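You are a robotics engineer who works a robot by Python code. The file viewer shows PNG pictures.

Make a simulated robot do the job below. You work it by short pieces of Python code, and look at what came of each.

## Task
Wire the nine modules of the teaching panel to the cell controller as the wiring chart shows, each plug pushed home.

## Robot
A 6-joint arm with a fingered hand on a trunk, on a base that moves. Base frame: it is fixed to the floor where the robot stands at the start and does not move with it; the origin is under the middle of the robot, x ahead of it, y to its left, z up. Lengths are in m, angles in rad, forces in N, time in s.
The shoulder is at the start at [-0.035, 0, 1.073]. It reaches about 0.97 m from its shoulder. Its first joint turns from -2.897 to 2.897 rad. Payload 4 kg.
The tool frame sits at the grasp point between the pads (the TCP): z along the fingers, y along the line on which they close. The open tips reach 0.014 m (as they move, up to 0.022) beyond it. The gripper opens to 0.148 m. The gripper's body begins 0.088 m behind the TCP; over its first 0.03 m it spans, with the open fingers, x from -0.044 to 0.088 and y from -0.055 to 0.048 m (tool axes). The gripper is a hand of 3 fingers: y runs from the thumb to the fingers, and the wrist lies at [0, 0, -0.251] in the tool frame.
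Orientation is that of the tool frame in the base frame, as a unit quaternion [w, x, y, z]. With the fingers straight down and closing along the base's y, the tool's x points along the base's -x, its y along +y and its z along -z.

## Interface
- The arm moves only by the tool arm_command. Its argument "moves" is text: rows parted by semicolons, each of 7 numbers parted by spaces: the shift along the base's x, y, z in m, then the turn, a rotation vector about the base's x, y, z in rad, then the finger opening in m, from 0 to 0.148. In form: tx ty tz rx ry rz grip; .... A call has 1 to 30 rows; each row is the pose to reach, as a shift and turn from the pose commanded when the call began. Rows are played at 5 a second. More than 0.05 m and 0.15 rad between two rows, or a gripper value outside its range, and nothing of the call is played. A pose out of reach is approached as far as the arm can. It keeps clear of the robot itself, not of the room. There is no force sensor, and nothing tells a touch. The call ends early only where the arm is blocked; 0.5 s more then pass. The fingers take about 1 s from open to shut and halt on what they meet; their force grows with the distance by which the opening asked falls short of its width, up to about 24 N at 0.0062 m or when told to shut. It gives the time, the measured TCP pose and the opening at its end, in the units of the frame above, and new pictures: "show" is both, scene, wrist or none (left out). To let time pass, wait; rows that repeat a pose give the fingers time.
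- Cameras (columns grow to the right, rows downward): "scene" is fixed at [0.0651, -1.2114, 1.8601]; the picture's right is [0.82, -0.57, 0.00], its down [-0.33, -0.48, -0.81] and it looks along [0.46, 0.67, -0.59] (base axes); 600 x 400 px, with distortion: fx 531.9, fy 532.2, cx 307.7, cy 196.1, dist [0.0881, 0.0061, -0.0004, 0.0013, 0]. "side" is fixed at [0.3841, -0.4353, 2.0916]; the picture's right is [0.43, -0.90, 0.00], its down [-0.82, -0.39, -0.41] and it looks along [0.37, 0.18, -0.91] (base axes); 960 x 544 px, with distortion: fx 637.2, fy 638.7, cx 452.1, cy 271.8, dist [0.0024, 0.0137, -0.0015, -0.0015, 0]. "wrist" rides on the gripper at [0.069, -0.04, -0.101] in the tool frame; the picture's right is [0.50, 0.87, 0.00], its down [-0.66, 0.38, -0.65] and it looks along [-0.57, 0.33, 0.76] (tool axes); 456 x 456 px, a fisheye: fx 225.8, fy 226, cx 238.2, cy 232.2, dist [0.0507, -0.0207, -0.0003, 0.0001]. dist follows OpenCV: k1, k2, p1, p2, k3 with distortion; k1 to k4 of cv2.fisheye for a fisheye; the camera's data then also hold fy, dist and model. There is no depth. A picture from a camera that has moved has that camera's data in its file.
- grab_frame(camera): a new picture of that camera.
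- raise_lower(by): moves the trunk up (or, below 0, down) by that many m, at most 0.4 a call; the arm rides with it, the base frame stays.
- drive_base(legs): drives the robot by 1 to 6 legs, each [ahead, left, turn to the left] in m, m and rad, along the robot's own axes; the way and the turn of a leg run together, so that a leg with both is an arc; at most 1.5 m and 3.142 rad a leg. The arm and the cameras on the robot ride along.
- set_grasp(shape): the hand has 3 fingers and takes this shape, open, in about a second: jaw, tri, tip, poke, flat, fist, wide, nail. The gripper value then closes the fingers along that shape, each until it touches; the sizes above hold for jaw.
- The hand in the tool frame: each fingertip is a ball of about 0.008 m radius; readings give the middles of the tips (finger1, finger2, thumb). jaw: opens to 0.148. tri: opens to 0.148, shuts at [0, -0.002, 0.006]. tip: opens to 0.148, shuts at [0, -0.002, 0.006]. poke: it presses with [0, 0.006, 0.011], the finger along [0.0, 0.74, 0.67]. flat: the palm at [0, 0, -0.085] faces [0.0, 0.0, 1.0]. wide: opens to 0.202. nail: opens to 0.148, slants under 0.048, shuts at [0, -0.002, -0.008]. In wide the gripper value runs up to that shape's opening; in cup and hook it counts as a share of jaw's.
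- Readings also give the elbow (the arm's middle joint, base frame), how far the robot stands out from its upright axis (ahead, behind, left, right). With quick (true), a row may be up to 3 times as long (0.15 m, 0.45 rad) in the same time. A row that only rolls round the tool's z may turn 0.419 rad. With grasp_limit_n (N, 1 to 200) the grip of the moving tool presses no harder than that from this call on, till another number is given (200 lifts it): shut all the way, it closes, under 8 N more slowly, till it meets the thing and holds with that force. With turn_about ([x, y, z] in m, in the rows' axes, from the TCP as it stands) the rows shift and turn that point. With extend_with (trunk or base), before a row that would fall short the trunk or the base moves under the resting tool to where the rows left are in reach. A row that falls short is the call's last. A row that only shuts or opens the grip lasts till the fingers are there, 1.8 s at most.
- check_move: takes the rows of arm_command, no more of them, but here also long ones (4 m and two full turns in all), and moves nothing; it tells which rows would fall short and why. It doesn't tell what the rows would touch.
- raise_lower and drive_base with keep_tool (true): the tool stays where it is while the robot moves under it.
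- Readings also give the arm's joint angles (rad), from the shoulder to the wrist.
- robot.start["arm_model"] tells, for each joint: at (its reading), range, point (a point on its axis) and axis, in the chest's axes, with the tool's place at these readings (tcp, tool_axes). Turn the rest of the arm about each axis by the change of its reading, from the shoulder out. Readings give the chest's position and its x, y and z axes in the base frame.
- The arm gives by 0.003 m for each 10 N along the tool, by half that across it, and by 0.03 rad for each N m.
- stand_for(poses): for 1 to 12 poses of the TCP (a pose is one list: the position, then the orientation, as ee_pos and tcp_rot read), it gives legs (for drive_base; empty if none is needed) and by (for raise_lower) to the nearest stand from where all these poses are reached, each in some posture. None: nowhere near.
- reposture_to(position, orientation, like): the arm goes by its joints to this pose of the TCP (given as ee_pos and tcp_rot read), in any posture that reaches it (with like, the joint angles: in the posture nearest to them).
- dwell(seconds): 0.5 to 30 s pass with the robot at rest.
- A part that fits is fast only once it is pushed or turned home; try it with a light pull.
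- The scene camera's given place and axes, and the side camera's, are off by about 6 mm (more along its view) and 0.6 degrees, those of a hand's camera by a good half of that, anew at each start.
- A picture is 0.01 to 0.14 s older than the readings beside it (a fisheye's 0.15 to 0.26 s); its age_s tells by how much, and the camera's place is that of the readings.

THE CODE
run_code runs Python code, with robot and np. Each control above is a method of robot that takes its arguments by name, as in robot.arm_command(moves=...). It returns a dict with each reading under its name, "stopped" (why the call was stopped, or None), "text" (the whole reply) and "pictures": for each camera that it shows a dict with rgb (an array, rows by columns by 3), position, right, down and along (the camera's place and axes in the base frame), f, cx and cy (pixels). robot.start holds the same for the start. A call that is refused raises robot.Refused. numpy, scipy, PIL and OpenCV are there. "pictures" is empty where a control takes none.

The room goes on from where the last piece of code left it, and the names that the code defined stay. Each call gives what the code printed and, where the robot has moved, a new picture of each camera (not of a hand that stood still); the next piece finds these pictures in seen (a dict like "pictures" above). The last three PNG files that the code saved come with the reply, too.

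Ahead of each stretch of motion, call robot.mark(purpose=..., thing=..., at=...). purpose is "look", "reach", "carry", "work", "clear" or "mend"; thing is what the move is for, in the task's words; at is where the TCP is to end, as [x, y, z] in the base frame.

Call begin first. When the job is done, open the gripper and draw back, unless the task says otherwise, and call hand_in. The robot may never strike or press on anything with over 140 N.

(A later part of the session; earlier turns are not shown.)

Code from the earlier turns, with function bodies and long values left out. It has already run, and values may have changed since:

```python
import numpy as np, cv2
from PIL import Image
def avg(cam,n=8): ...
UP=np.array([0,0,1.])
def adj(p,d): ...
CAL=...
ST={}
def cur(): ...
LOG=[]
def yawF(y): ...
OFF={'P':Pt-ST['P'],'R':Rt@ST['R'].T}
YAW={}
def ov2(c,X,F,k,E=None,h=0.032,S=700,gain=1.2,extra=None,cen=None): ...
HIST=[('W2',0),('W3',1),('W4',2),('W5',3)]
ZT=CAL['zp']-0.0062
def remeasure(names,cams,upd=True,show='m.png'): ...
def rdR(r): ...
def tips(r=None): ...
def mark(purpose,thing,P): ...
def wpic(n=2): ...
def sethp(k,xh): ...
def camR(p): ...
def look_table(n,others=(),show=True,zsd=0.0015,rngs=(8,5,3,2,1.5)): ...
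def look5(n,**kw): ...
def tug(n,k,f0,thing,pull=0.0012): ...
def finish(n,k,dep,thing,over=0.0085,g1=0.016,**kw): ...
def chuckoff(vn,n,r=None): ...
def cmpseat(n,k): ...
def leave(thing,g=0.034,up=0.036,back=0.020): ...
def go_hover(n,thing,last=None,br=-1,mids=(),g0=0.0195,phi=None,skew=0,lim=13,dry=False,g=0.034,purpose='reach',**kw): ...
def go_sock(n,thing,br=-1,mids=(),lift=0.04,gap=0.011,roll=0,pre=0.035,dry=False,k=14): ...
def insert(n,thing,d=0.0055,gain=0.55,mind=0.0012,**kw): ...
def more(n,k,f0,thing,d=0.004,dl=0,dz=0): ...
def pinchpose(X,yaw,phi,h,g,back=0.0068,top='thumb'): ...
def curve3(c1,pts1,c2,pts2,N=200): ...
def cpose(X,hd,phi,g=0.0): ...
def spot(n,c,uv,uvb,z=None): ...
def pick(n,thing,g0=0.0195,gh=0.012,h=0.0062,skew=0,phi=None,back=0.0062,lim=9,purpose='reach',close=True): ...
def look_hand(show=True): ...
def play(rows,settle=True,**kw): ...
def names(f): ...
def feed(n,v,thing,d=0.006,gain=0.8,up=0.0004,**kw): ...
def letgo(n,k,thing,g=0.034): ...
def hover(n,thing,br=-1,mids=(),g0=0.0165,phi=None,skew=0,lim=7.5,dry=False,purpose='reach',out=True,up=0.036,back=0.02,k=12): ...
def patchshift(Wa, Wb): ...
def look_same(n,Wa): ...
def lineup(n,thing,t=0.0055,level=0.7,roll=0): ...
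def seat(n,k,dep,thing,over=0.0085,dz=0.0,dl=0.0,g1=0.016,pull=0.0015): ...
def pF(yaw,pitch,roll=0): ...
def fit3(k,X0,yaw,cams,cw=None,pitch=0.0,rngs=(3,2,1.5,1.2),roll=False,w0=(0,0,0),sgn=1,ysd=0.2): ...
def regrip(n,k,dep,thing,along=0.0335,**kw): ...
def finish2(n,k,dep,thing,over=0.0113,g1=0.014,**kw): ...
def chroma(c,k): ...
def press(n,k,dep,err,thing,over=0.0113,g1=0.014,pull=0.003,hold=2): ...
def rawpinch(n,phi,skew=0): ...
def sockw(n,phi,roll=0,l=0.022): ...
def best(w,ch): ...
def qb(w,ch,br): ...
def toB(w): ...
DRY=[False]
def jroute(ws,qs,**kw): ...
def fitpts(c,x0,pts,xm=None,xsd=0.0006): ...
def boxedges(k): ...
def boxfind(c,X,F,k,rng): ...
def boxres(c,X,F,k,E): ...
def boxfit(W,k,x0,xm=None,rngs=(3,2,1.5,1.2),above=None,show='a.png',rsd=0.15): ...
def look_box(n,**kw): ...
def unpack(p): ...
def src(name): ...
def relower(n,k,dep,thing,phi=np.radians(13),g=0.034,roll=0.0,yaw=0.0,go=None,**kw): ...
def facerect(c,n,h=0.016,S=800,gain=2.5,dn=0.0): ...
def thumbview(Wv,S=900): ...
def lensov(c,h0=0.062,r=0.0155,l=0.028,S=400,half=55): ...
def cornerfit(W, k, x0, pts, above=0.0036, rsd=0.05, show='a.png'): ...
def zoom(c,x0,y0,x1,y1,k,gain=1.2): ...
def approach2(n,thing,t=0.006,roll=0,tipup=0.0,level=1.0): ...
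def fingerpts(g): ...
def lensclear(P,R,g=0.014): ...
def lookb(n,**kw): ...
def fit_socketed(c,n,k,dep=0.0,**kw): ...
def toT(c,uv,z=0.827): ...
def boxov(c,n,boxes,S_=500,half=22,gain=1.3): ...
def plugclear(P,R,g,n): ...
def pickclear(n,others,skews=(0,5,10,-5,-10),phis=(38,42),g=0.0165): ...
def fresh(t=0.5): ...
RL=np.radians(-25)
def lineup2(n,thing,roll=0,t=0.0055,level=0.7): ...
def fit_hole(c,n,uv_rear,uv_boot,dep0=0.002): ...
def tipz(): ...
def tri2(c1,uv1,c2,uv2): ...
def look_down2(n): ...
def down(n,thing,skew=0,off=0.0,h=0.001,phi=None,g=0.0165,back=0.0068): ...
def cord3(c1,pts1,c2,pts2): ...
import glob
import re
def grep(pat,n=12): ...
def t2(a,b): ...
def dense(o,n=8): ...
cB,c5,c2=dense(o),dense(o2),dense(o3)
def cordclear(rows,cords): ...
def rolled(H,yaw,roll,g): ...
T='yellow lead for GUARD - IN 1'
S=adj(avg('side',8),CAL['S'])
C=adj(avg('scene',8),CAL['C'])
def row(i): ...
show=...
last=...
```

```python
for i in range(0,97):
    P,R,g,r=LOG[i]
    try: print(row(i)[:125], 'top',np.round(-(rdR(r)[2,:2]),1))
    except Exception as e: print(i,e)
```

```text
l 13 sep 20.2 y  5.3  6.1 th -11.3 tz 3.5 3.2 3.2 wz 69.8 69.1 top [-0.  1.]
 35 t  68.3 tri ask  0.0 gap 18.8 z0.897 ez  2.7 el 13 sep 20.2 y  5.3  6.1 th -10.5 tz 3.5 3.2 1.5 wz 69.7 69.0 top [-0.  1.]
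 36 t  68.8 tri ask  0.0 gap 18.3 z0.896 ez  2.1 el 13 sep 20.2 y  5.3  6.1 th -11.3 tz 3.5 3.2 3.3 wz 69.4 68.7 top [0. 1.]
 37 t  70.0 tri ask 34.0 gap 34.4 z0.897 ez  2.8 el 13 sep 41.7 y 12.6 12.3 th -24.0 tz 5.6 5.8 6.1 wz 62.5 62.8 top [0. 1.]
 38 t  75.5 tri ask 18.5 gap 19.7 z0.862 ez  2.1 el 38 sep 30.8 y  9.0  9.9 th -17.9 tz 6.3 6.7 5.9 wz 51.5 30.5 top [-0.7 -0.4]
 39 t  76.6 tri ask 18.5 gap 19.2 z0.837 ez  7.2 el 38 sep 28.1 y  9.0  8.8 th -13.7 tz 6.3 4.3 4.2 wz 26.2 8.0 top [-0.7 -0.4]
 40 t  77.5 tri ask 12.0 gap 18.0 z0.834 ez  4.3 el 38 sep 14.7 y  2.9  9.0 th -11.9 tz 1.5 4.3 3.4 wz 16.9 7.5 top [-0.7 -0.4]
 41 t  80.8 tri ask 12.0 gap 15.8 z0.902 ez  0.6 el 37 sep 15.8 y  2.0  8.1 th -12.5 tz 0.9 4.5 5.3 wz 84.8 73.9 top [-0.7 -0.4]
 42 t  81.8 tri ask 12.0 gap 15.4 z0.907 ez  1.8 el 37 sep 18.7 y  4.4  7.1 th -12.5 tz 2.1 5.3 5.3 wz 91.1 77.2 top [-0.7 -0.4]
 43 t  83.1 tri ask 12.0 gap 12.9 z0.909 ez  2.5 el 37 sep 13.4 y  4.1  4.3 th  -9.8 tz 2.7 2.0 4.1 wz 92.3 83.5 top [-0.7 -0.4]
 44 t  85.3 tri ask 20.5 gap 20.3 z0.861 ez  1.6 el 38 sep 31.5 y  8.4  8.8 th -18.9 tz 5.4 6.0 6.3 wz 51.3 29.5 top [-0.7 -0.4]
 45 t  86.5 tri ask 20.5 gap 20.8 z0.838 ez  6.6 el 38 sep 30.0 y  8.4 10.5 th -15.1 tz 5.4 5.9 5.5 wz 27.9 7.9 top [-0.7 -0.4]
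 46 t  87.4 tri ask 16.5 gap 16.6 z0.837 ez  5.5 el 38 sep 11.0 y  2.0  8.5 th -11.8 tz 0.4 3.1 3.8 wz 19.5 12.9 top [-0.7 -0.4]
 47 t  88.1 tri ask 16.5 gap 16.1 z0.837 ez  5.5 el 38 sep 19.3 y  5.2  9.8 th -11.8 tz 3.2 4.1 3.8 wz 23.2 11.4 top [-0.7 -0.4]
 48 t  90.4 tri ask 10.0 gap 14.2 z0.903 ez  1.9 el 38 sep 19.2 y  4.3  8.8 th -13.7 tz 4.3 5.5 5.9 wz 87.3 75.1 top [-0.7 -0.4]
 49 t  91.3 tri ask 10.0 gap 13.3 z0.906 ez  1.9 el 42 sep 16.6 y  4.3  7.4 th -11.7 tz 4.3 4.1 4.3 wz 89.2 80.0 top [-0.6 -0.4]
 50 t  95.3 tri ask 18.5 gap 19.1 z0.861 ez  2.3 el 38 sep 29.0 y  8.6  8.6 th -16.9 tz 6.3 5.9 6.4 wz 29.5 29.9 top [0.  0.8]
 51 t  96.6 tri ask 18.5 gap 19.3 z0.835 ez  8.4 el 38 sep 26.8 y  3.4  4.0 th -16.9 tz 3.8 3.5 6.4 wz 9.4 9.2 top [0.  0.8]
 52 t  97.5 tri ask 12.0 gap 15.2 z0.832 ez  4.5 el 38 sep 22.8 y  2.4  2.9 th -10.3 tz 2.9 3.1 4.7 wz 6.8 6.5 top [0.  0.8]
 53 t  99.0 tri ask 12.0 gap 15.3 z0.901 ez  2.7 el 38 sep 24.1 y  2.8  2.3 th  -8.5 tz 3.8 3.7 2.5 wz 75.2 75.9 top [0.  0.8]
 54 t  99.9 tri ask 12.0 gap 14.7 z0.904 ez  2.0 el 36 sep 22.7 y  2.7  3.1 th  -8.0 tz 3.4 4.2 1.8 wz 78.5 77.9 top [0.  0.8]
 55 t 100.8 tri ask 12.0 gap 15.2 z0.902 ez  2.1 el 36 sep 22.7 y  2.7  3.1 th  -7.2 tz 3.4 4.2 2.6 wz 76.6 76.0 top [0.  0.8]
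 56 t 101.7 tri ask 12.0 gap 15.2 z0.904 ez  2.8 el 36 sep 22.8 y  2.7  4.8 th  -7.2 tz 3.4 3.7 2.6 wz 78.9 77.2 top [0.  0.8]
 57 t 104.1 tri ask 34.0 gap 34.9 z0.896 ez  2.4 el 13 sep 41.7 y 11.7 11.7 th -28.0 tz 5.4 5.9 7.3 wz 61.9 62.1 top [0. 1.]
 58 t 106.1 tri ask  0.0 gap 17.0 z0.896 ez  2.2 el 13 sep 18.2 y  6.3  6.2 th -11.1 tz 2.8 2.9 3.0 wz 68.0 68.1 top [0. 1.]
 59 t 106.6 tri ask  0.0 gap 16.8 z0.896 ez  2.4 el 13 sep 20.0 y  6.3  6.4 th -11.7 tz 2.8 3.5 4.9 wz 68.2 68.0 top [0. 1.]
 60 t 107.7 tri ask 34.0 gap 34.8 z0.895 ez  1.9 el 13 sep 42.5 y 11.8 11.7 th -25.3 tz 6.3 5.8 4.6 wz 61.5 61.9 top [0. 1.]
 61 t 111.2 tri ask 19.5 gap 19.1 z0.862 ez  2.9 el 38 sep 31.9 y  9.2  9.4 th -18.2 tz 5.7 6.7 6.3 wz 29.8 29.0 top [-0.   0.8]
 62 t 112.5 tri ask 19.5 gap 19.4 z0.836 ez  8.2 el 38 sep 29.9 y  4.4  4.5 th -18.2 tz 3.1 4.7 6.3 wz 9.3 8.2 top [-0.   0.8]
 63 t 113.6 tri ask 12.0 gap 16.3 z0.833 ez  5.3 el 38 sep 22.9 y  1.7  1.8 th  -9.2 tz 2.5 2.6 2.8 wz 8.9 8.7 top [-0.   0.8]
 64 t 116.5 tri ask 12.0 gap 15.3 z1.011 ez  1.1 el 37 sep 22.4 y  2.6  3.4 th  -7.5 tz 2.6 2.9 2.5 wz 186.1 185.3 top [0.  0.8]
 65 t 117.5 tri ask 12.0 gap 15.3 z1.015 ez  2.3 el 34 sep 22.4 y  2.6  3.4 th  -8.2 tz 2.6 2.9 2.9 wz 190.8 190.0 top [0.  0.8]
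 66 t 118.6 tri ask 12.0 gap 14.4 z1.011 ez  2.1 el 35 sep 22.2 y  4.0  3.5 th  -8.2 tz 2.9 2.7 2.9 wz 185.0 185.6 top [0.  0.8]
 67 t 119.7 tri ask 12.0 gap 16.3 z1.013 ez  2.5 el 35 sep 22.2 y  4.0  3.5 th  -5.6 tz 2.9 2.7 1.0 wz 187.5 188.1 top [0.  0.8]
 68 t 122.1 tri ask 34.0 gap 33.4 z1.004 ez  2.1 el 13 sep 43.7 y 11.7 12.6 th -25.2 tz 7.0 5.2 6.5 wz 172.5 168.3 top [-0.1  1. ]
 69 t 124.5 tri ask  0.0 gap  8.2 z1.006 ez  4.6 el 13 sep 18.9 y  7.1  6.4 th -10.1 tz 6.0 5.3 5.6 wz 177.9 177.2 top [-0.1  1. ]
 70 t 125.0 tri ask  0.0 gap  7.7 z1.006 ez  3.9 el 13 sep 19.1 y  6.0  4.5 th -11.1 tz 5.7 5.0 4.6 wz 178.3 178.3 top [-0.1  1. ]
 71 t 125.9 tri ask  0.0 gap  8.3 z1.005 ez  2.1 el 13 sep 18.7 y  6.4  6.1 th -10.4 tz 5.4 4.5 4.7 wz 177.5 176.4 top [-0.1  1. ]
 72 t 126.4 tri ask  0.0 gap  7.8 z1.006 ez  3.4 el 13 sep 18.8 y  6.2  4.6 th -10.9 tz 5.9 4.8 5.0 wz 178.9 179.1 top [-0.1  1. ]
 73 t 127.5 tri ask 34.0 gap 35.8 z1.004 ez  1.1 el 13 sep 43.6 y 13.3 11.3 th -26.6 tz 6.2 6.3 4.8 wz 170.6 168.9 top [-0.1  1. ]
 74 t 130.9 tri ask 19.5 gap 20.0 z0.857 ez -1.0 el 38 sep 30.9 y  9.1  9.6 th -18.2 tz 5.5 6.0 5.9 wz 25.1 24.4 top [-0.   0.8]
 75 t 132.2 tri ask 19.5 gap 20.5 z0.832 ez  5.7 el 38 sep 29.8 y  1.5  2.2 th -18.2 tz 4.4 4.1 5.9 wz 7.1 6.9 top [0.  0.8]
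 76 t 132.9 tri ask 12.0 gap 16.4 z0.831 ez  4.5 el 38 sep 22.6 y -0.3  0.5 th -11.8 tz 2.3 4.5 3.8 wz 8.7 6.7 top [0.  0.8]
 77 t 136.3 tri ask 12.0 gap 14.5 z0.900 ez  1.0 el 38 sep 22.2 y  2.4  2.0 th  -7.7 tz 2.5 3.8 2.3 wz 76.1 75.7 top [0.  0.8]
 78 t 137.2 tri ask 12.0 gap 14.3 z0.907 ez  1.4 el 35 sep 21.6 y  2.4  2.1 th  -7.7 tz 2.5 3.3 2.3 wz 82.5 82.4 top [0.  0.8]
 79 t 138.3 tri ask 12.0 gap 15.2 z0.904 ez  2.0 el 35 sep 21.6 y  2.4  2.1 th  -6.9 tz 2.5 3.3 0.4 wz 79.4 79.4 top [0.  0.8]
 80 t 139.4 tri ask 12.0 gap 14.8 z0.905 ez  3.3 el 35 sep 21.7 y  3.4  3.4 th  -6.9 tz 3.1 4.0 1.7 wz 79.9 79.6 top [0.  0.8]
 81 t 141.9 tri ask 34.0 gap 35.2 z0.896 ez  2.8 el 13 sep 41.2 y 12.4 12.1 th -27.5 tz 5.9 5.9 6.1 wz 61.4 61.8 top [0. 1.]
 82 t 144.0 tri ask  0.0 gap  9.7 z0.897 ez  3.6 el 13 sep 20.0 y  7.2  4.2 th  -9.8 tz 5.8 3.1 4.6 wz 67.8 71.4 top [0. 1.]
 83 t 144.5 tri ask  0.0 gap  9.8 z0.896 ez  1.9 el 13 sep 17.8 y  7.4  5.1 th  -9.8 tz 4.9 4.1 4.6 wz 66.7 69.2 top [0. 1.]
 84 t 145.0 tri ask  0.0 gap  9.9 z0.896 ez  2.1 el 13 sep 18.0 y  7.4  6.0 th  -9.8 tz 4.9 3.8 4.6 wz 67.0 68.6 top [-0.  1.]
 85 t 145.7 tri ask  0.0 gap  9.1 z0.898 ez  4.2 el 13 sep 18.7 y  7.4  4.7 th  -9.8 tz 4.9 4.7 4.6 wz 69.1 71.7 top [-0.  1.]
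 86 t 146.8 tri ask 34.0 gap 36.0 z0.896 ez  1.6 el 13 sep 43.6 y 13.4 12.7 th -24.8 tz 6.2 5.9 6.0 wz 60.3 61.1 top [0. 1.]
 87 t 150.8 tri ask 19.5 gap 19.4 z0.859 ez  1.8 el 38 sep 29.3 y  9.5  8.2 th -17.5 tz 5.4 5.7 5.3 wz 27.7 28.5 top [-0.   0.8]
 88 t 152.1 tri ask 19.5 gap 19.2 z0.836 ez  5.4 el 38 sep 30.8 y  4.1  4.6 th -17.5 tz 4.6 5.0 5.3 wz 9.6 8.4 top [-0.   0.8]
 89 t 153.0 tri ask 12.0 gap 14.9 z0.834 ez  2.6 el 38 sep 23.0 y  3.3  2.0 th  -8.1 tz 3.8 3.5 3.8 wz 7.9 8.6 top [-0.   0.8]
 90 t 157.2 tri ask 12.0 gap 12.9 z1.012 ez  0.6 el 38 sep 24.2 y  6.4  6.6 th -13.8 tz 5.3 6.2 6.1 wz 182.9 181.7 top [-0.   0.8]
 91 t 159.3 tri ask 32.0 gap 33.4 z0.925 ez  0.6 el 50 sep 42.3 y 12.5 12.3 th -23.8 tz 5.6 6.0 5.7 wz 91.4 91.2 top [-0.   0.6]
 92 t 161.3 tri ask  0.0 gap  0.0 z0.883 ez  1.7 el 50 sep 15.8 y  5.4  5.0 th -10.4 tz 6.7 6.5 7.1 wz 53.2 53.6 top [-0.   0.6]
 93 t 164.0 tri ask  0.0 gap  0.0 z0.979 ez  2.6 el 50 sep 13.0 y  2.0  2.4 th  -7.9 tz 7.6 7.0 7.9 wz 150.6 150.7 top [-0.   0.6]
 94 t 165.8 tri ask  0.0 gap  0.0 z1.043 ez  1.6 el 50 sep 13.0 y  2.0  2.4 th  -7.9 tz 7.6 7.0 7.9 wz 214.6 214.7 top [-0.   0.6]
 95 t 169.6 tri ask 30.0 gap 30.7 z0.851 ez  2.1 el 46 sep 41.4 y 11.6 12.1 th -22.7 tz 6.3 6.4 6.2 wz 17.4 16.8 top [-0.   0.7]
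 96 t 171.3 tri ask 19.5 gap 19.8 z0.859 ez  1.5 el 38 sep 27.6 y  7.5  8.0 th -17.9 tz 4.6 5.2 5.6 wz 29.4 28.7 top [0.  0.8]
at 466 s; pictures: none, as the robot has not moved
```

```python
for i in range(0,35):
    P,R,g,r=LOG[i]
    try: print(row(i)[:125], 'top',np.round(-(rdR(r)[2,:2]),1))
    except Exception as e: print(i,e)
```

```text
0 t  11.5 jaw ask 30.0 gap 30.5 z0.879 ez -0.3 el 33 sep 38.6 y 12.2 11.1 th -23.0 tz 6.2 6.0 5.5 wz 44.8 45.9 top [0.  0.8]
  1 t  13.2 jaw ask 26.0 gap 24.4 z0.840 ez -1.2 el 35 sep 35.1 y 10.2  9.7 th -21.2 tz 6.0 6.3 6.5 wz 6.6 7.1 top [0.  0.8]
  2 t  14.6 jaw ask 12.0 gap 16.5 z0.838 ez  0.7 el 35 sep 20.4 y  1.3  2.5 th  -4.4 tz 2.6 2.9 -0.1 wz 14.7 13.5 top [-0.   0.8]
  3 t  15.8 jaw ask 12.0 gap 16.5 z0.872 ez -1.0 el 35 sep 19.8 y  1.6  2.5 th  -4.4 tz 3.1 2.9 -0.1 wz 47.5 46.8 top [-0.   0.8]
  4 t  18.1 jaw ask 12.0 gap 16.4 z0.916 ez 14.8 el 56 sep 21.1 y  1.6  2.3 th  -4.1 tz 3.1 2.5 -0.5 wz 92.6 90.7 top [-0.1  0.5]
  5 t  20.4 jaw ask 12.0 gap 15.8 z0.902 ez  0.9 el 38 sep 21.3 y  1.6  2.2 th  -4.1 tz 3.1 2.4 -0.5 wz 78.1 78.0 top [-0.   0.8]
  6 t  22.0 jaw ask 12.0 gap 15.9 z0.904 ez  1.9 el 41 sep 19.0 y  1.6  1.2 th  -5.5 tz 3.1 3.1 0.9 wz 80.3 80.6 top [0.  0.8]
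  7 t  22.9 jaw ask 12.0 gap 13.2 z0.901 ez  2.2 el 41 sep 18.9 y  1.0  1.2 th  -3.4 tz 3.2 3.1 -0.3 wz 77.6 77.5 top [0.  0.8]
  8 t  25.7 jaw ask 30.0 gap 27.3 z0.861 ez  2.3 el 35 sep 39.1 y 11.2 10.8 th -22.8 tz 5.8 7.0 5.0 wz 27.6 27.3 top [0.  0.8]
  9 t  27.1 jaw ask 24.0 gap 24.5 z0.838 ez  1.9 el 35 sep 33.7 y  9.1  9.1 th -20.0 tz 5.3 4.5 5.9 wz 6.5 6.9 top [-0.   0.8]
 10 t  32.4 jaw ask  8.0 gap 20.2 z0.838 ez  2.9 el 35 sep 25.3 y  7.3  6.4 th -13.1 tz 4.3 4.3 3.7 wz 8.3 9.0 top [-0.   0.8]
 11 t  34.9 jaw ask  8.0 gap 20.2 z0.908 ez  2.9 el 36 sep 25.3 y  7.3  6.4 th -13.1 tz 4.3 4.3 3.7 wz 79.0 79.8 top [0.  0.8]
 12 t  35.9 jaw ask  8.0 gap 20.2 z0.903 ez  1.9 el 36 sep 25.3 y  7.3  6.4 th -13.1 tz 4.3 4.3 3.7 wz 73.6 74.5 top [0.  0.8]
 13 t  39.2 jaw ask  8.0 gap 19.1 z0.904 ez  2.1 el 36 sep 18.0 y  4.2  5.5 th -11.9 tz 2.5 2.4 3.6 wz 78.0 77.0 top [0.  0.8]
 14 t  41.8 jaw ask 90.0 gap 88.5 z0.894 ez  1.8 el 38 sep 89.0 y 26.4 26.3 th -51.9 tz 6.2 5.5 5.6 wz 48.0 48.9 top [0.  0.8]
 15 t  44.6 nail ask 24.0 gap 45.1 z0.868 ez  1.7 el 38 sep 39.4 y 11.9 11.6 th -32.6 tz -8.1 -8.2 -4.3 wz 43.0 43.2 top [-0.   0.8]
 16 t  45.8 nail ask 60.0 gap 55.3 z0.884 ez  1.5 el 38 sep 66.7 y 18.7 18.6 th -38.2 tz -1.4 -1.2 -1.2 wz 49.3 49.1 top [-0.   0.8]
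 17 t  49.3 tri ask 22.0 gap 26.5 z0.840 ez  2.2 el 35 sep 25.1 y  7.1  5.9 th -17.7 tz 3.0 2.8 4.5 wz 11.1 12.1 top [-0.   0.8]
 18 t  51.7 tri ask 18.5 gap 16.9 z0.849 ez  3.2 el 38 sep 26.5 y  8.0  8.6 th -16.0 tz 5.4 5.8 6.2 wz 18.5 17.7 top [-0.   0.8]
 19 t  52.7 tri ask 18.5 gap 17.8 z0.837 ez  3.1 el 38 sep 30.2 y  7.2  7.2 th -16.8 tz 5.5 5.4 5.9 wz 6.8 6.7 top [-0.   0.8]
 20 t  53.3 tri ask 18.5 gap 17.8 z0.836 ez  6.3 el 38 sep 29.5 y  4.6  4.7 th -16.8 tz 4.8 4.4 5.9 wz 8.5 8.5 top [-0.   0.8]
 21 t  54.1 tri ask 12.0 gap 15.5 z0.832 ez  2.8 el 38 sep 22.6 y  2.1  1.4 th  -9.1 tz 3.6 2.7 3.7 wz 7.7 8.6 top [-0.   0.8]
 22 t  56.2 tri ask 12.0 gap 15.2 z0.900 ez  1.2 el 38 sep 24.1 y  2.9  3.5 th  -9.1 tz 3.2 4.2 3.7 wz 74.7 73.4 top [-0.   0.8]
 23 t  57.1 tri ask 12.0 gap 14.4 z0.902 ez  1.2 el 38 sep 24.1 y  2.9  3.5 th  -7.3 tz 3.2 4.2 3.0 wz 77.0 75.7 top [-0.   0.8]
 24 t  58.1 tri ask 12.0 gap 14.5 z0.903 ez  2.5 el 38 sep 22.7 y  3.6  4.0 th  -8.5 tz 3.9 4.1 2.3 wz 76.8 76.2 top [-0.   0.8]
 25 t  58.8 tri ask 12.0 gap 14.8 z0.903 ez  1.9 el 38 sep 21.4 y  3.8  3.6 th  -7.3 tz 3.7 3.5 1.9 wz 76.6 76.8 top [-0.   0.8]
 26 t  59.5 tri ask 12.0 gap 14.8 z0.903 ez  3.3 el 38 sep 22.2 y  3.8  3.7 th  -5.8 tz 3.7 3.2 0.5 wz 76.6 76.8 top [-0.   0.8]
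 27 t  60.2 tri ask 12.0 gap 14.0 z0.902 ez  3.1 el 38 sep 23.0 y  5.0  4.9 th  -5.9 tz 4.1 3.3 2.0 wz 75.0 75.4 top [-0.   0.8]
 28 t  60.9 tri ask 12.0 gap 13.2 z0.903 ez  2.7 el 38 sep 22.3 y  2.6  3.5 th  -7.5 tz 3.7 4.4 2.8 wz 77.5 76.2 top [-0.   0.8]
 29 t  61.8 tri ask 12.0 gap 14.6 z0.902 ez  1.4 el 38 sep 22.3 y  3.3  5.0 th  -5.4 tz 3.3 3.9 2.0 wz 76.1 74.2 top [-0.   0.8]
 30 t  62.5 tri ask 28.0 gap 23.0 z0.900 ez  0.7 el 38 sep 28.4 y  5.7  6.2 th -11.0 tz 4.3 3.6 2.3 wz 72.0 71.7 top [-0.   0.8]
 31 t  64.8 tri ask 34.0 gap 35.3 z0.895 ez  3.1 el 13 sep 43.9 y 13.3 11.2 th -26.2 tz 5.8 5.9 5.4 wz 60.3 62.3 top [0. 1.]
 32 t  66.3 tri ask  0.0 gap 18.2 z0.894 ez  1.9 el 13 sep 19.6 y  5.3  5.2 th -12.4 tz 2.7 2.9 2.2 wz 67.6 67.7 top [0. 1.]
 33 t  67.2 tri ask  0.0 gap 18.4 z0.895 ez  0.5 el 13 sep 20.2 y  5.3  6.1 th -11.3 tz 3.5 3.2 3.2 wz 68.0 67.3 top [0. 1.]
 34 t  67.8 tri ask  0.0 gap 18.4 z0.897 ez  2.3 el 13 sep 20.2 y  5.3  6.1 th -11.3 tz 3.5 3.2 3.2 wz 69.8 69.1 top [-0.  1.]
at 466 s; pictures: none, as the robot has not moved
```

```python
spot('Y2a',S,(309,274),(302,269.5)); remeasure(['Y2a'],[S,C])
o4=cord3(S,[(311.5,202),(311,220),(314,240),(317.5,260),(317.5,279),(314,295),(312.5,303),(317,311),(327,313.5),(338,311.5),(352,309),(365,303),(371,290),(369,277),(362,266),(354,261)],C,[(286,153),(279,161),(274,172),(269,184),(264,192),(256,199),(252,204),(255,208),(262,210),(275,212),(286,211),(292,205),(293,198),(290,192)])
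print(o4); c3=dense(o4)
DRY[0]=True
rows=hover('Y2a',T,br=-1,mids=[(0.80,0.115,0.99)],dry=True,up=0.0,back=0.03); print(cordclear(rows,[cB,c2,c3]).T)
DRY[0]=False
```

```text
Y2a [0.751  0.0763 0.8271] yaw -96.6 moved mm [ 0.  -7.2] deg 1.2 n [37] med 0.36
Y2a [0.7503 0.0719 0.8271] yaw -101.4 moved mm [-0.7 -4.4] deg -4.8 n [42, 17] med 0.27
[[ 0.883  0.141  0.888  0.1  ]
 [ 0.847  0.123  0.88   0.1  ]
 [ 0.814  0.099  0.865  0.   ]
 [ 0.781  0.075  0.849  0.1  ]
 [ 0.748  0.059  0.831  0.   ]
 [ 0.714  0.049  0.825  0.1  ]
 [ 0.698  0.045  0.82   0.4  ]
 [ 0.684  0.023  0.83   0.   ]
 [ 0.677 -0.014  0.875  0.1  ]
 [ 0.682 -0.044  0.91   0.1  ]
 [ 0.685 -0.082  0.961  0.1  ]
 [ 0.744 -0.059  0.827  0.1  ]
 [ 0.776 -0.056  0.828  0.1  ]
 [ 0.786 -0.052  0.872  0.1  ]
 [ 0.82  -0.009  0.82   0.4  ]
 [ 0.818  0.008  0.833  0.1  ]]
rows 18 clear [0.019 0.04  0.524 0.282] margin 0.49 min|q6| 0.28 end q [-0.28  0.98  0.    1.09  2.32 -1.5   2.38]
[[-0.07  0.43  0.    1.72  1.07 -0.28  1.71]
 [-0.07  0.37  0.    1.84  0.92 -0.31  1.87]
 [-0.32  0.46  0.    1.79  1.62 -0.92  2.11]
 [-0.28  0.92  0.    1.1   2.33 -1.53  2.35]
 [-0.28  0.98  0.    1.09  2.32 -1.5   2.38]]
[(0.876, 0.102, 1.01), (0.855, 0.102, 1.008), (0.846, 0.104, 1.005), (0.837, 0.106, 1.002), (0.827, 0.109, 0.999), (0.818, 0.111, 0.996), (0.809, 0.113, 0.993), (0.801, 0.114, 0.988), (0.794, 0.113, 0.977), (0.789, 0.112, 0.965), (0.783, 0.11, 0.953), (0.778, 0.109, 0.941), (0.773, 0.108, 0.929), (0.767, 0.106, 0.918), (0.762, 0.105, 0.907), (0.757, 0.103, 0.893), (0.756, 0.103, 0.87), (0.756, 0.103, 0.857)]
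elev [34, 34, 33, 32, 32, 32, 31, 31, 32, 32, 33, 33, 34, 35, 36, 38, 38, 38]
[[131 139 142 147 154 162 171 178 180 181 183 185 186 188 188 188 182 174]
 [ 51  56  59  64  69  74  80  85  83  82  83  83  85  86  87  84  71  66]
 [237 236 232 228 225 222 221 218 210 201 192 183 175 167 159 149 134 127]
 [103 103 101  99  98  96  94  91  83  73  62  51  41  33  24  14  -2  -1]
 [233 228 219 213 209 207 209 211 210 208 200 193 186 180 173 164 149 142]
 [104 104 102 100  98  97  96  94  86  77  68  60  52  44  37  30  18  18]]
at 466 s; pictures: m.png
```

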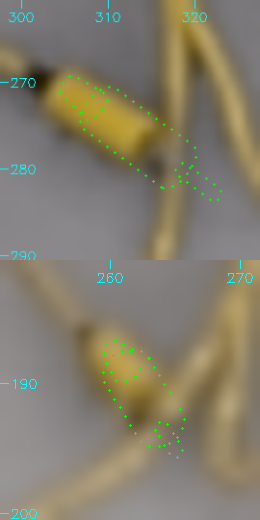

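```python
spot('Y2a',S,(309,274),(302,269.5)); print(CAL['Y2a'],np.degrees(YAW['Y2a']))
print(tri2(S,(302.0,269.4),C,(257.9,186.0)), tri2(S,(309,274),C,(260.6,188.9)))
ims=[]
for dy in (0,-0.002):
    X_=CAL['Y2a']+[0,dy,0]
    ims.append(np.vstack([ov2(c_,X_,yawF(np.radians(-97)),'Y',None,S=450,h=0.04,gain=1.3) for c_ in (S,C)]))
Image.fromarray(np.hstack(ims)).save('a.png')
```

```text
Y2a [0.751  0.0763 0.8271] yaw -96.6 moved mm [ 0.  -7.2] deg 1.2 n [37] med 0.36
[0.751  0.0763 0.8271] -96.61423613728898
(array([0.752 , 0.1015, 0.8307]), array([-0.2824,  0.2344,  0.5681, -0.1082])) (array([0.7497, 0.082 , 0.8307]), array([-0.0921,  0.0765,  0.1842, -0.0355]))
at 466 s; pictures: a.png
```

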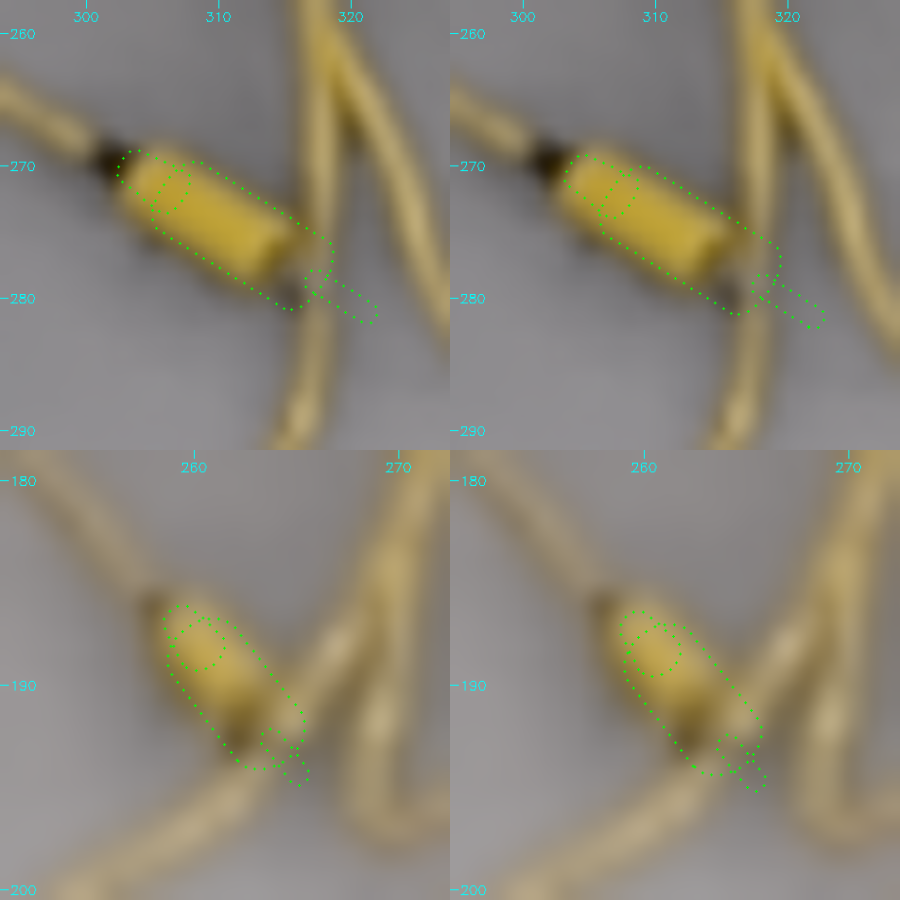

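```python
CAL['Y2a']=np.array([0.7512,0.0820,0.8271]); YAW['Y2a']=np.radians(-97)
hover('Y2a',T+' (plug slipped; reach for it again)',br=-1,mids=[(0.80,0.115,0.99)],up=0.0,back=0.03,purpose='mend'); fresh(); X0_,y0_=CAL['Y2a'].copy(),YAW['Y2a']; look_table('Y2a')
```

```text
rows 17 clear [0.019 0.041 0.524 0.277] margin 0.54 min|q6| 0.28 end q [-0.31  0.95  0.    1.17  2.29 -1.45  2.38]
t 469.9 err [-0.9 -0.8 -0.8] [1. 6. 1.] gap 0.0152 tips [[13.8, 7.8, 5.8], [-13.6, 7.8, 6.0], [-0.2, -16.9, 6.2]] q [-0.31, 0.95, 0.0, 1.17, 2.29, -1.45, 2.38]
W206 sd [2.4 1.8 1.9 5.5 5.  5.4] {'GOALB': 9, 'PENDANT': 8} med 0.13
true-cmd mm [-0.7  0.1  0.7] mrad [ 3.1  3.9 -1. ]
W206 Y2a shift [-0.3 -2.3  0.2] yaw -94.8 (was -97.0) sd [0.5 0.9 1.  9.8] med 0.20 86
at 470 s; pictures: scene, wrist, side, a.png
```

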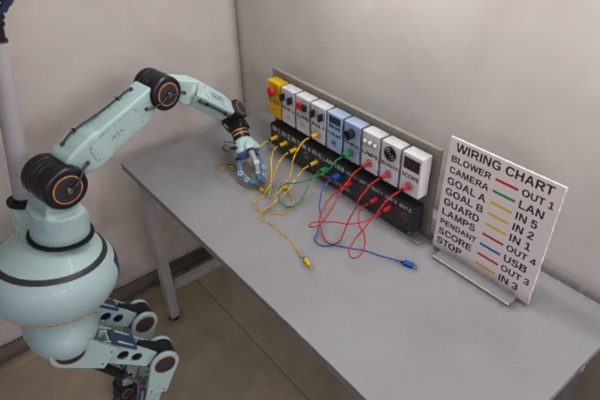

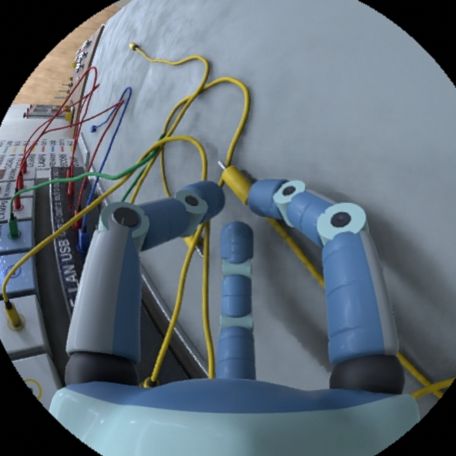

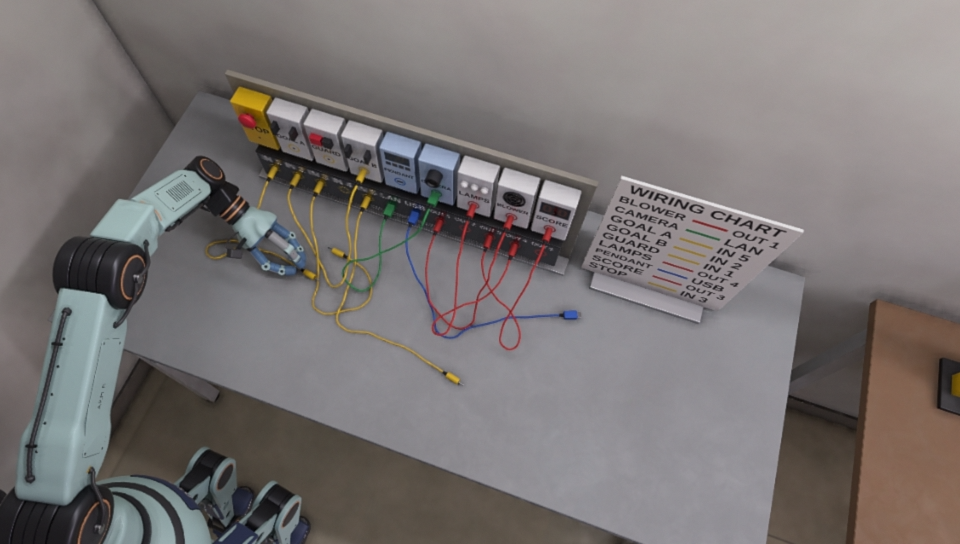

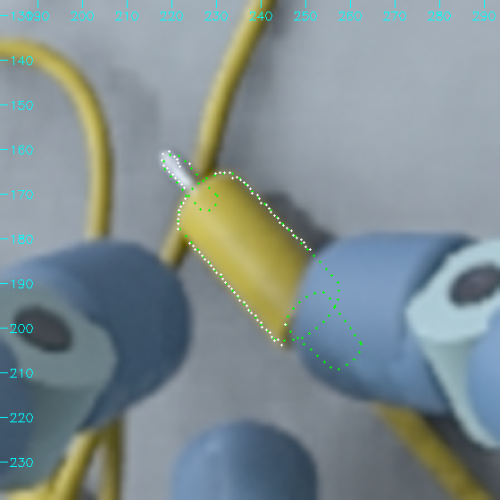

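```python
n='Y2a'; YAW[n]=np.radians(-95.5); x,d,ne=down(n,T,skew=0,off=0.0,h=0.0005,back=0.0088); print(row(len(LOG)-1))
```

```text
t 471.9 err [ 0.6 -0.6  3. ] [-1. -2. -0.] gap 0.0167 tips [[13.7, 2.7, 4.9], [-13.7, 4.5, 3.8], [-0.2, -16.9, 6.2]] q [-0.27, 0.96, 0.0, 1.23, 2.24, -1.36, 2.41]
[-0.2  0.9 13.3] [38.2  0.9 -0.3] n 56 tips mid rel. plug: along -8.7 left -0.1 above 3.4
tip z [0.8288, 0.8282, 0.8435] cmd z 0.8310
250 t 471.9 tri ask 16.5 gap 16.7 z0.834 ez  3.0 el 38 sep 27.4 y  2.7  4.5 th -16.9 tz 4.9 3.8 6.2 wz 7.9 7.2
at 472 s; pictures: scene, wrist, side, d.png
```

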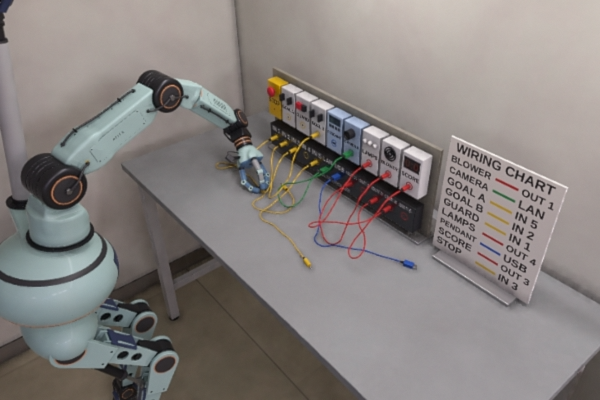

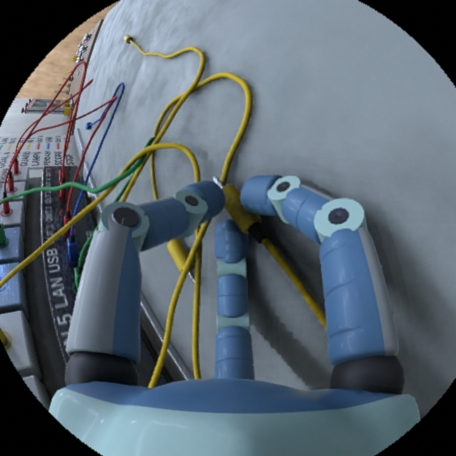

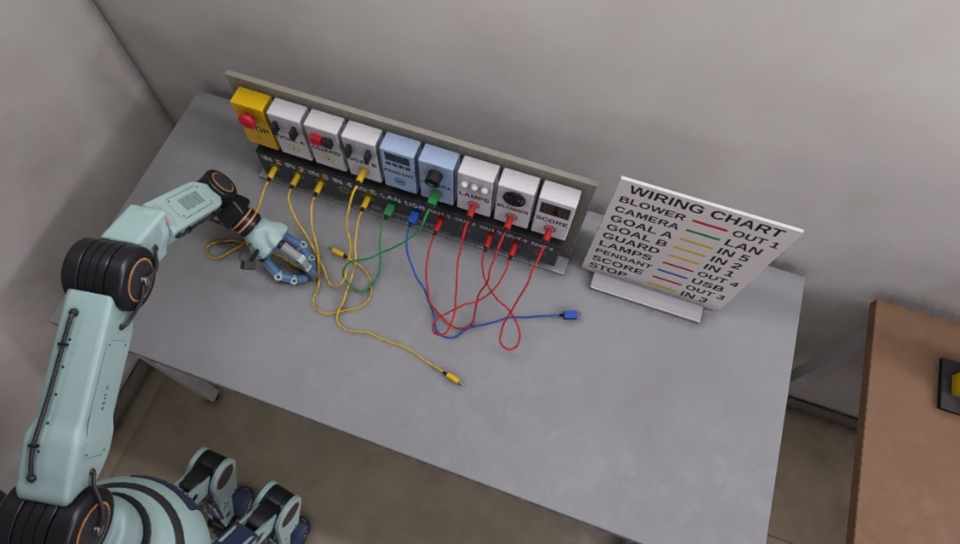

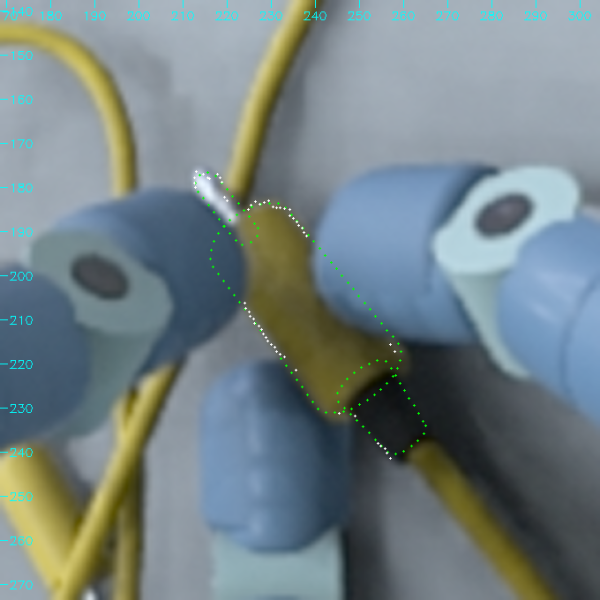

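```python
mark('mend',T+' (pick it up again)',ST['P'])
play([(ST['P']-UP*0.0015,ST['R'].copy(),0.005)],grasp_limit_n=7.5); fresh(); x,d,ne=look_down2(n); print(row(len(LOG)-1))
x2=np.array(x); x2[:3]=[0,0.0015,0.0125]; x2[4]=0; x2[5]=0; sethp('Y',x2); o_=dict(OFF)
DRY[0]=True
rows=go_sock('GUARD',T,br=-1,mids=[(0.78,0.13,0.97)],lift=0.045,gap=0.011,roll=RL,pre=0.03,dry=True); print(cordclear(rows,[cB,c2,c3]).T)
DRY[0]=False; OFF.update(o_)
```

```text
t 472.6 err [0.5 1.3 3.8] [-1. -2. -0.] gap 0.0133 tips [[12.9, 2.1, 3.9], [-11.2, 2.2, 3.7], [0.1, -12.4, 5.8]] q [-0.28, 0.96, 0.0, 1.23, 2.24, -1.36, 2.41]
[0.2 1.  9.9] [37.6 -0.4 -0.3] n 47 tips mid rel. plug: along -4.9 left -0.2 above 3.3
tip z [0.8296, 0.8295, 0.8394] cmd z 0.8295
251 t 472.6 tri ask  5.0 gap 13.3 z0.833 ez  3.8 el 38 sep 24.1 y  2.1  2.2 th -12.4 tz 3.9 3.7 5.8 wz 8.3 8.4
rows 17 clear [0.009 0.027 0.521 0.29 ] margin 0.59 min|q6| 0.28 end q [-0.07  0.43  0.    1.73  1.   -0.28  1.77]
elev [38, 38, 36, 36, 35, 35, 34, 34, 34, 34, 34, 33, 33, 33, 34, 34, 34]
[[-0.27  0.96  0.    1.22  2.24 -1.36  2.41]
 [-0.28  0.88  0.    1.25  2.25 -1.4   2.37]
 [-0.32  0.42  0.    1.92  1.51 -0.82  2.13]
 [-0.06  0.37  0.    1.85  0.86 -0.31  1.92]
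 [-0.07  0.43  0.    1.73  1.   -0.28  1.77]]
[[154 172 179 181 182 182 182 181 181 179 169 158 148 141 137 130 126]
 [ 51  62  74  82  88  91  94  98 101 103  96  84  75  66  58  52  50]
 [124 142 153 161 170 178 186 194 203 211 213 216 221 227 235 236 236]
 [  1   7  18  28  39  49  57  64  72  80  84  89  94  98 102 103 103]
 [131 150 161 168 176 184 189 194 198 202 202 202 206 215 227 232 230]
 [  9  19  28  36  44  53  61  71  80  89  90  91  94  99 105 105 104]]
at 473 s; pictures: scene, wrist, side, d.png
```

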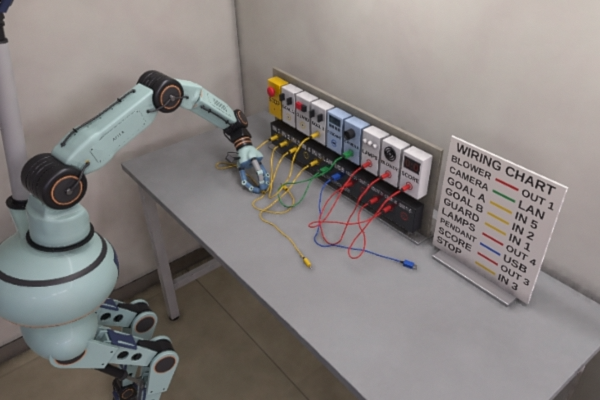

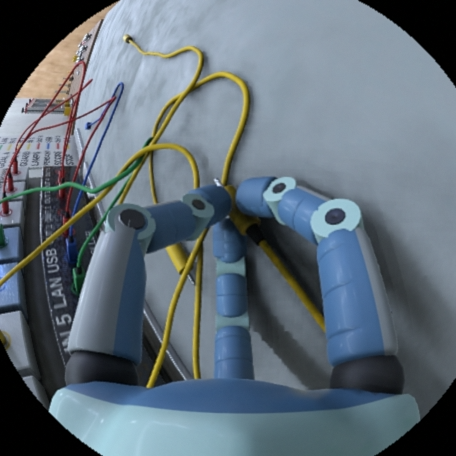

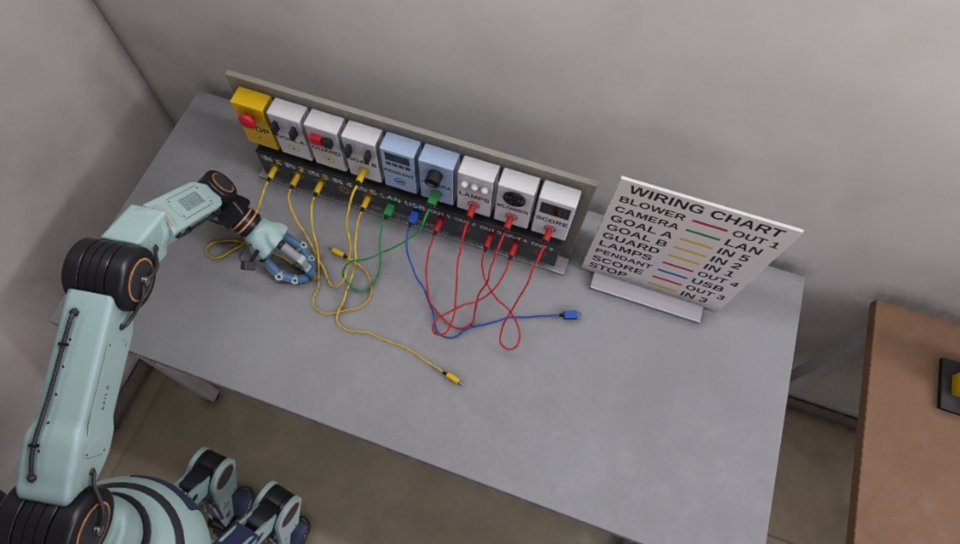

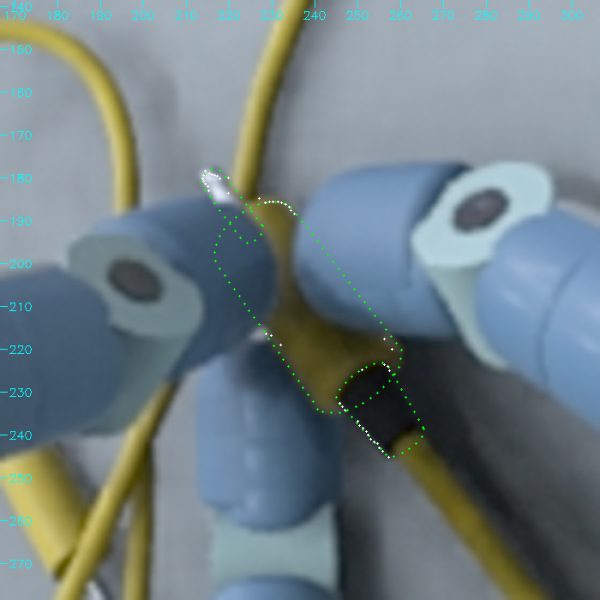

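```python
r=ST['r']; print(r['time'],r['finger_gap'],tips(r),r['ee_pos'],ST['P'],OFF['P']); print(r['text'])
W=wpic(); Image.fromarray(zoom(W,190,160,290,270,8,gain=1.7)).save('a.png')
for i in (235,236,246,247,250,251): print(row(i), np.round((np.array(LOG[i][3]['ee_pos'])-LOG[i][0])*1e3,1))
```

```text
473.1 0.0132 [[11.7, 1.5, 3.7], [-11.1, 1.3, 4.3], [0.2, -11.9, 5.0]] [0.7528, 0.0892, 0.8331] [0.7524 0.0881 0.8295] [-0.0007  0.0001  0.0006]
time: 473.1
ee_pos: [0.7528, 0.0892, 0.8331]
tcp_rot: [-0.019, 0.044, 0.897, -0.439]
finger_gap: 0.0132
shape: tri
fingertips: [[0.0117, 0.0015, 0.0037], [-0.0111, 0.0013, 0.0043], [0.0002, -0.0119, 0.005]]
joint angles: [-0.274, 0.958, 0.0, 1.227, 2.241, -1.363, 2.416]
elbow: [0.5094, 0.2032, 1.1999]
trunk travel left (down, up): [-0.225, 0.092]
robot x, y, heading: [0.2057, 0.1154, 0.0]
stands out: [0.625, 0.303, 0.356, 0.26]
chest position: [0.1379, 0.1155, 1.0773]
chest axes: [[0.9858, -0.0016, -0.168], [0.0016, 1.0, -0.0001], [0.168, -0.0002, 0.9858]]
235 t 439.2 tri ask 16.5 gap 16.8 z0.836 ez  5.1 el 38 sep 28.2 y  4.0  3.9 th -15.6 tz 5.3 4.8 6.2 wz 8.7 9.0 [-1.3 -1.5  5.1]
236 t 440.3 tri ask 10.5 gap 15.6 z0.832 ez  1.7 el 38 sep 24.6 y  2.0  2.0 th -11.0 tz 3.7 3.7 4.8 wz 7.0 7.0 [-2.4 -1.3  1.7]
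246 t 459.9 tri ask 16.5 gap 14.7 z0.833 ez  4.3 el 38 sep 26.2 y  2.7  2.3 th -16.9 tz 4.8 5.3 6.0 wz 7.1 7.3 [0.6 1.  4.3]
247 t 460.8 tri ask 10.5 gap 13.9 z0.833 ez  4.5 el 38 sep 23.7 y  1.8  0.7 th -12.0 tz 4.2 3.9 4.4 wz 7.9 9.1 [-0.1  1.1  4.5]
250 t 471.9 tri ask 16.5 gap 16.7 z0.834 ez  3.0 el 38 sep 27.4 y  2.7  4.5 th -16.9 tz 4.9 3.8 6.2 wz 7.9 7.2 [ 0.6 -0.6  3. ]
251 t 472.6 tri ask  5.0 gap 13.3 z0.833 ez  3.8 el 38 sep 24.1 y  2.1  2.2 th -12.4 tz 3.9 3.7 5.8 wz 8.3 8.4 [0.5 1.3 3.8]
at 473 s; pictures: a.png
```

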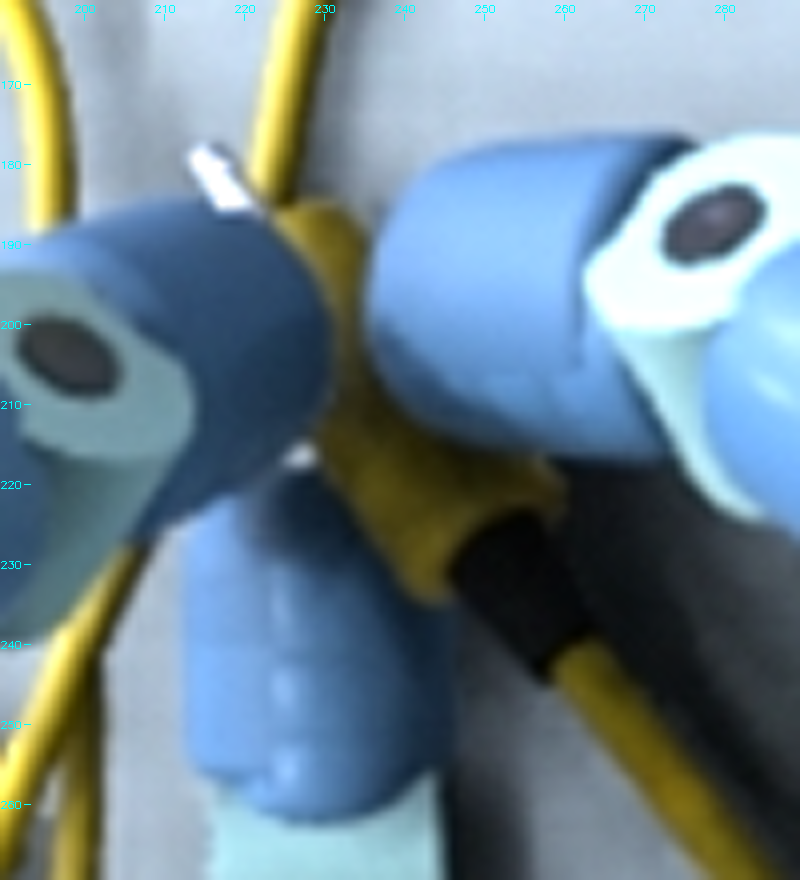

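```python
A=cur(); rows=[(A[0]+UP*h,A[1],0.005) for h in (0.003,0.007,0.013,0.024,0.040)]
mark('carry',T,rows[-1][0]); play(rows); print(row(len(LOG)-1)); robot.grab_frame(camera='wrist')
W=wpic(); Image.fromarray(zoom(W,190,160,290,270,8,gain=1.7)).save('a.png')
```

```text
t 474.5 err [-0.7 -0.9  1.9] [-1. -2. -0.] gap 0.0107 tips [[12.0, 3.0, 5.1], [-11.0, 3.8, 4.1], [0.4, -9.9, 4.5]] q [-0.28, 0.88, 0.0, 1.26, 2.25, -1.39, 2.38]
252 t 474.5 tri ask  5.0 gap 10.7 z0.871 ez  1.9 el 38 sep 23.0 y  3.0  3.8 th  -9.9 tz 5.1 4.1 4.5 wz 44.9 45.0
at 475 s; pictures: scene, wrist, side, a.png
```

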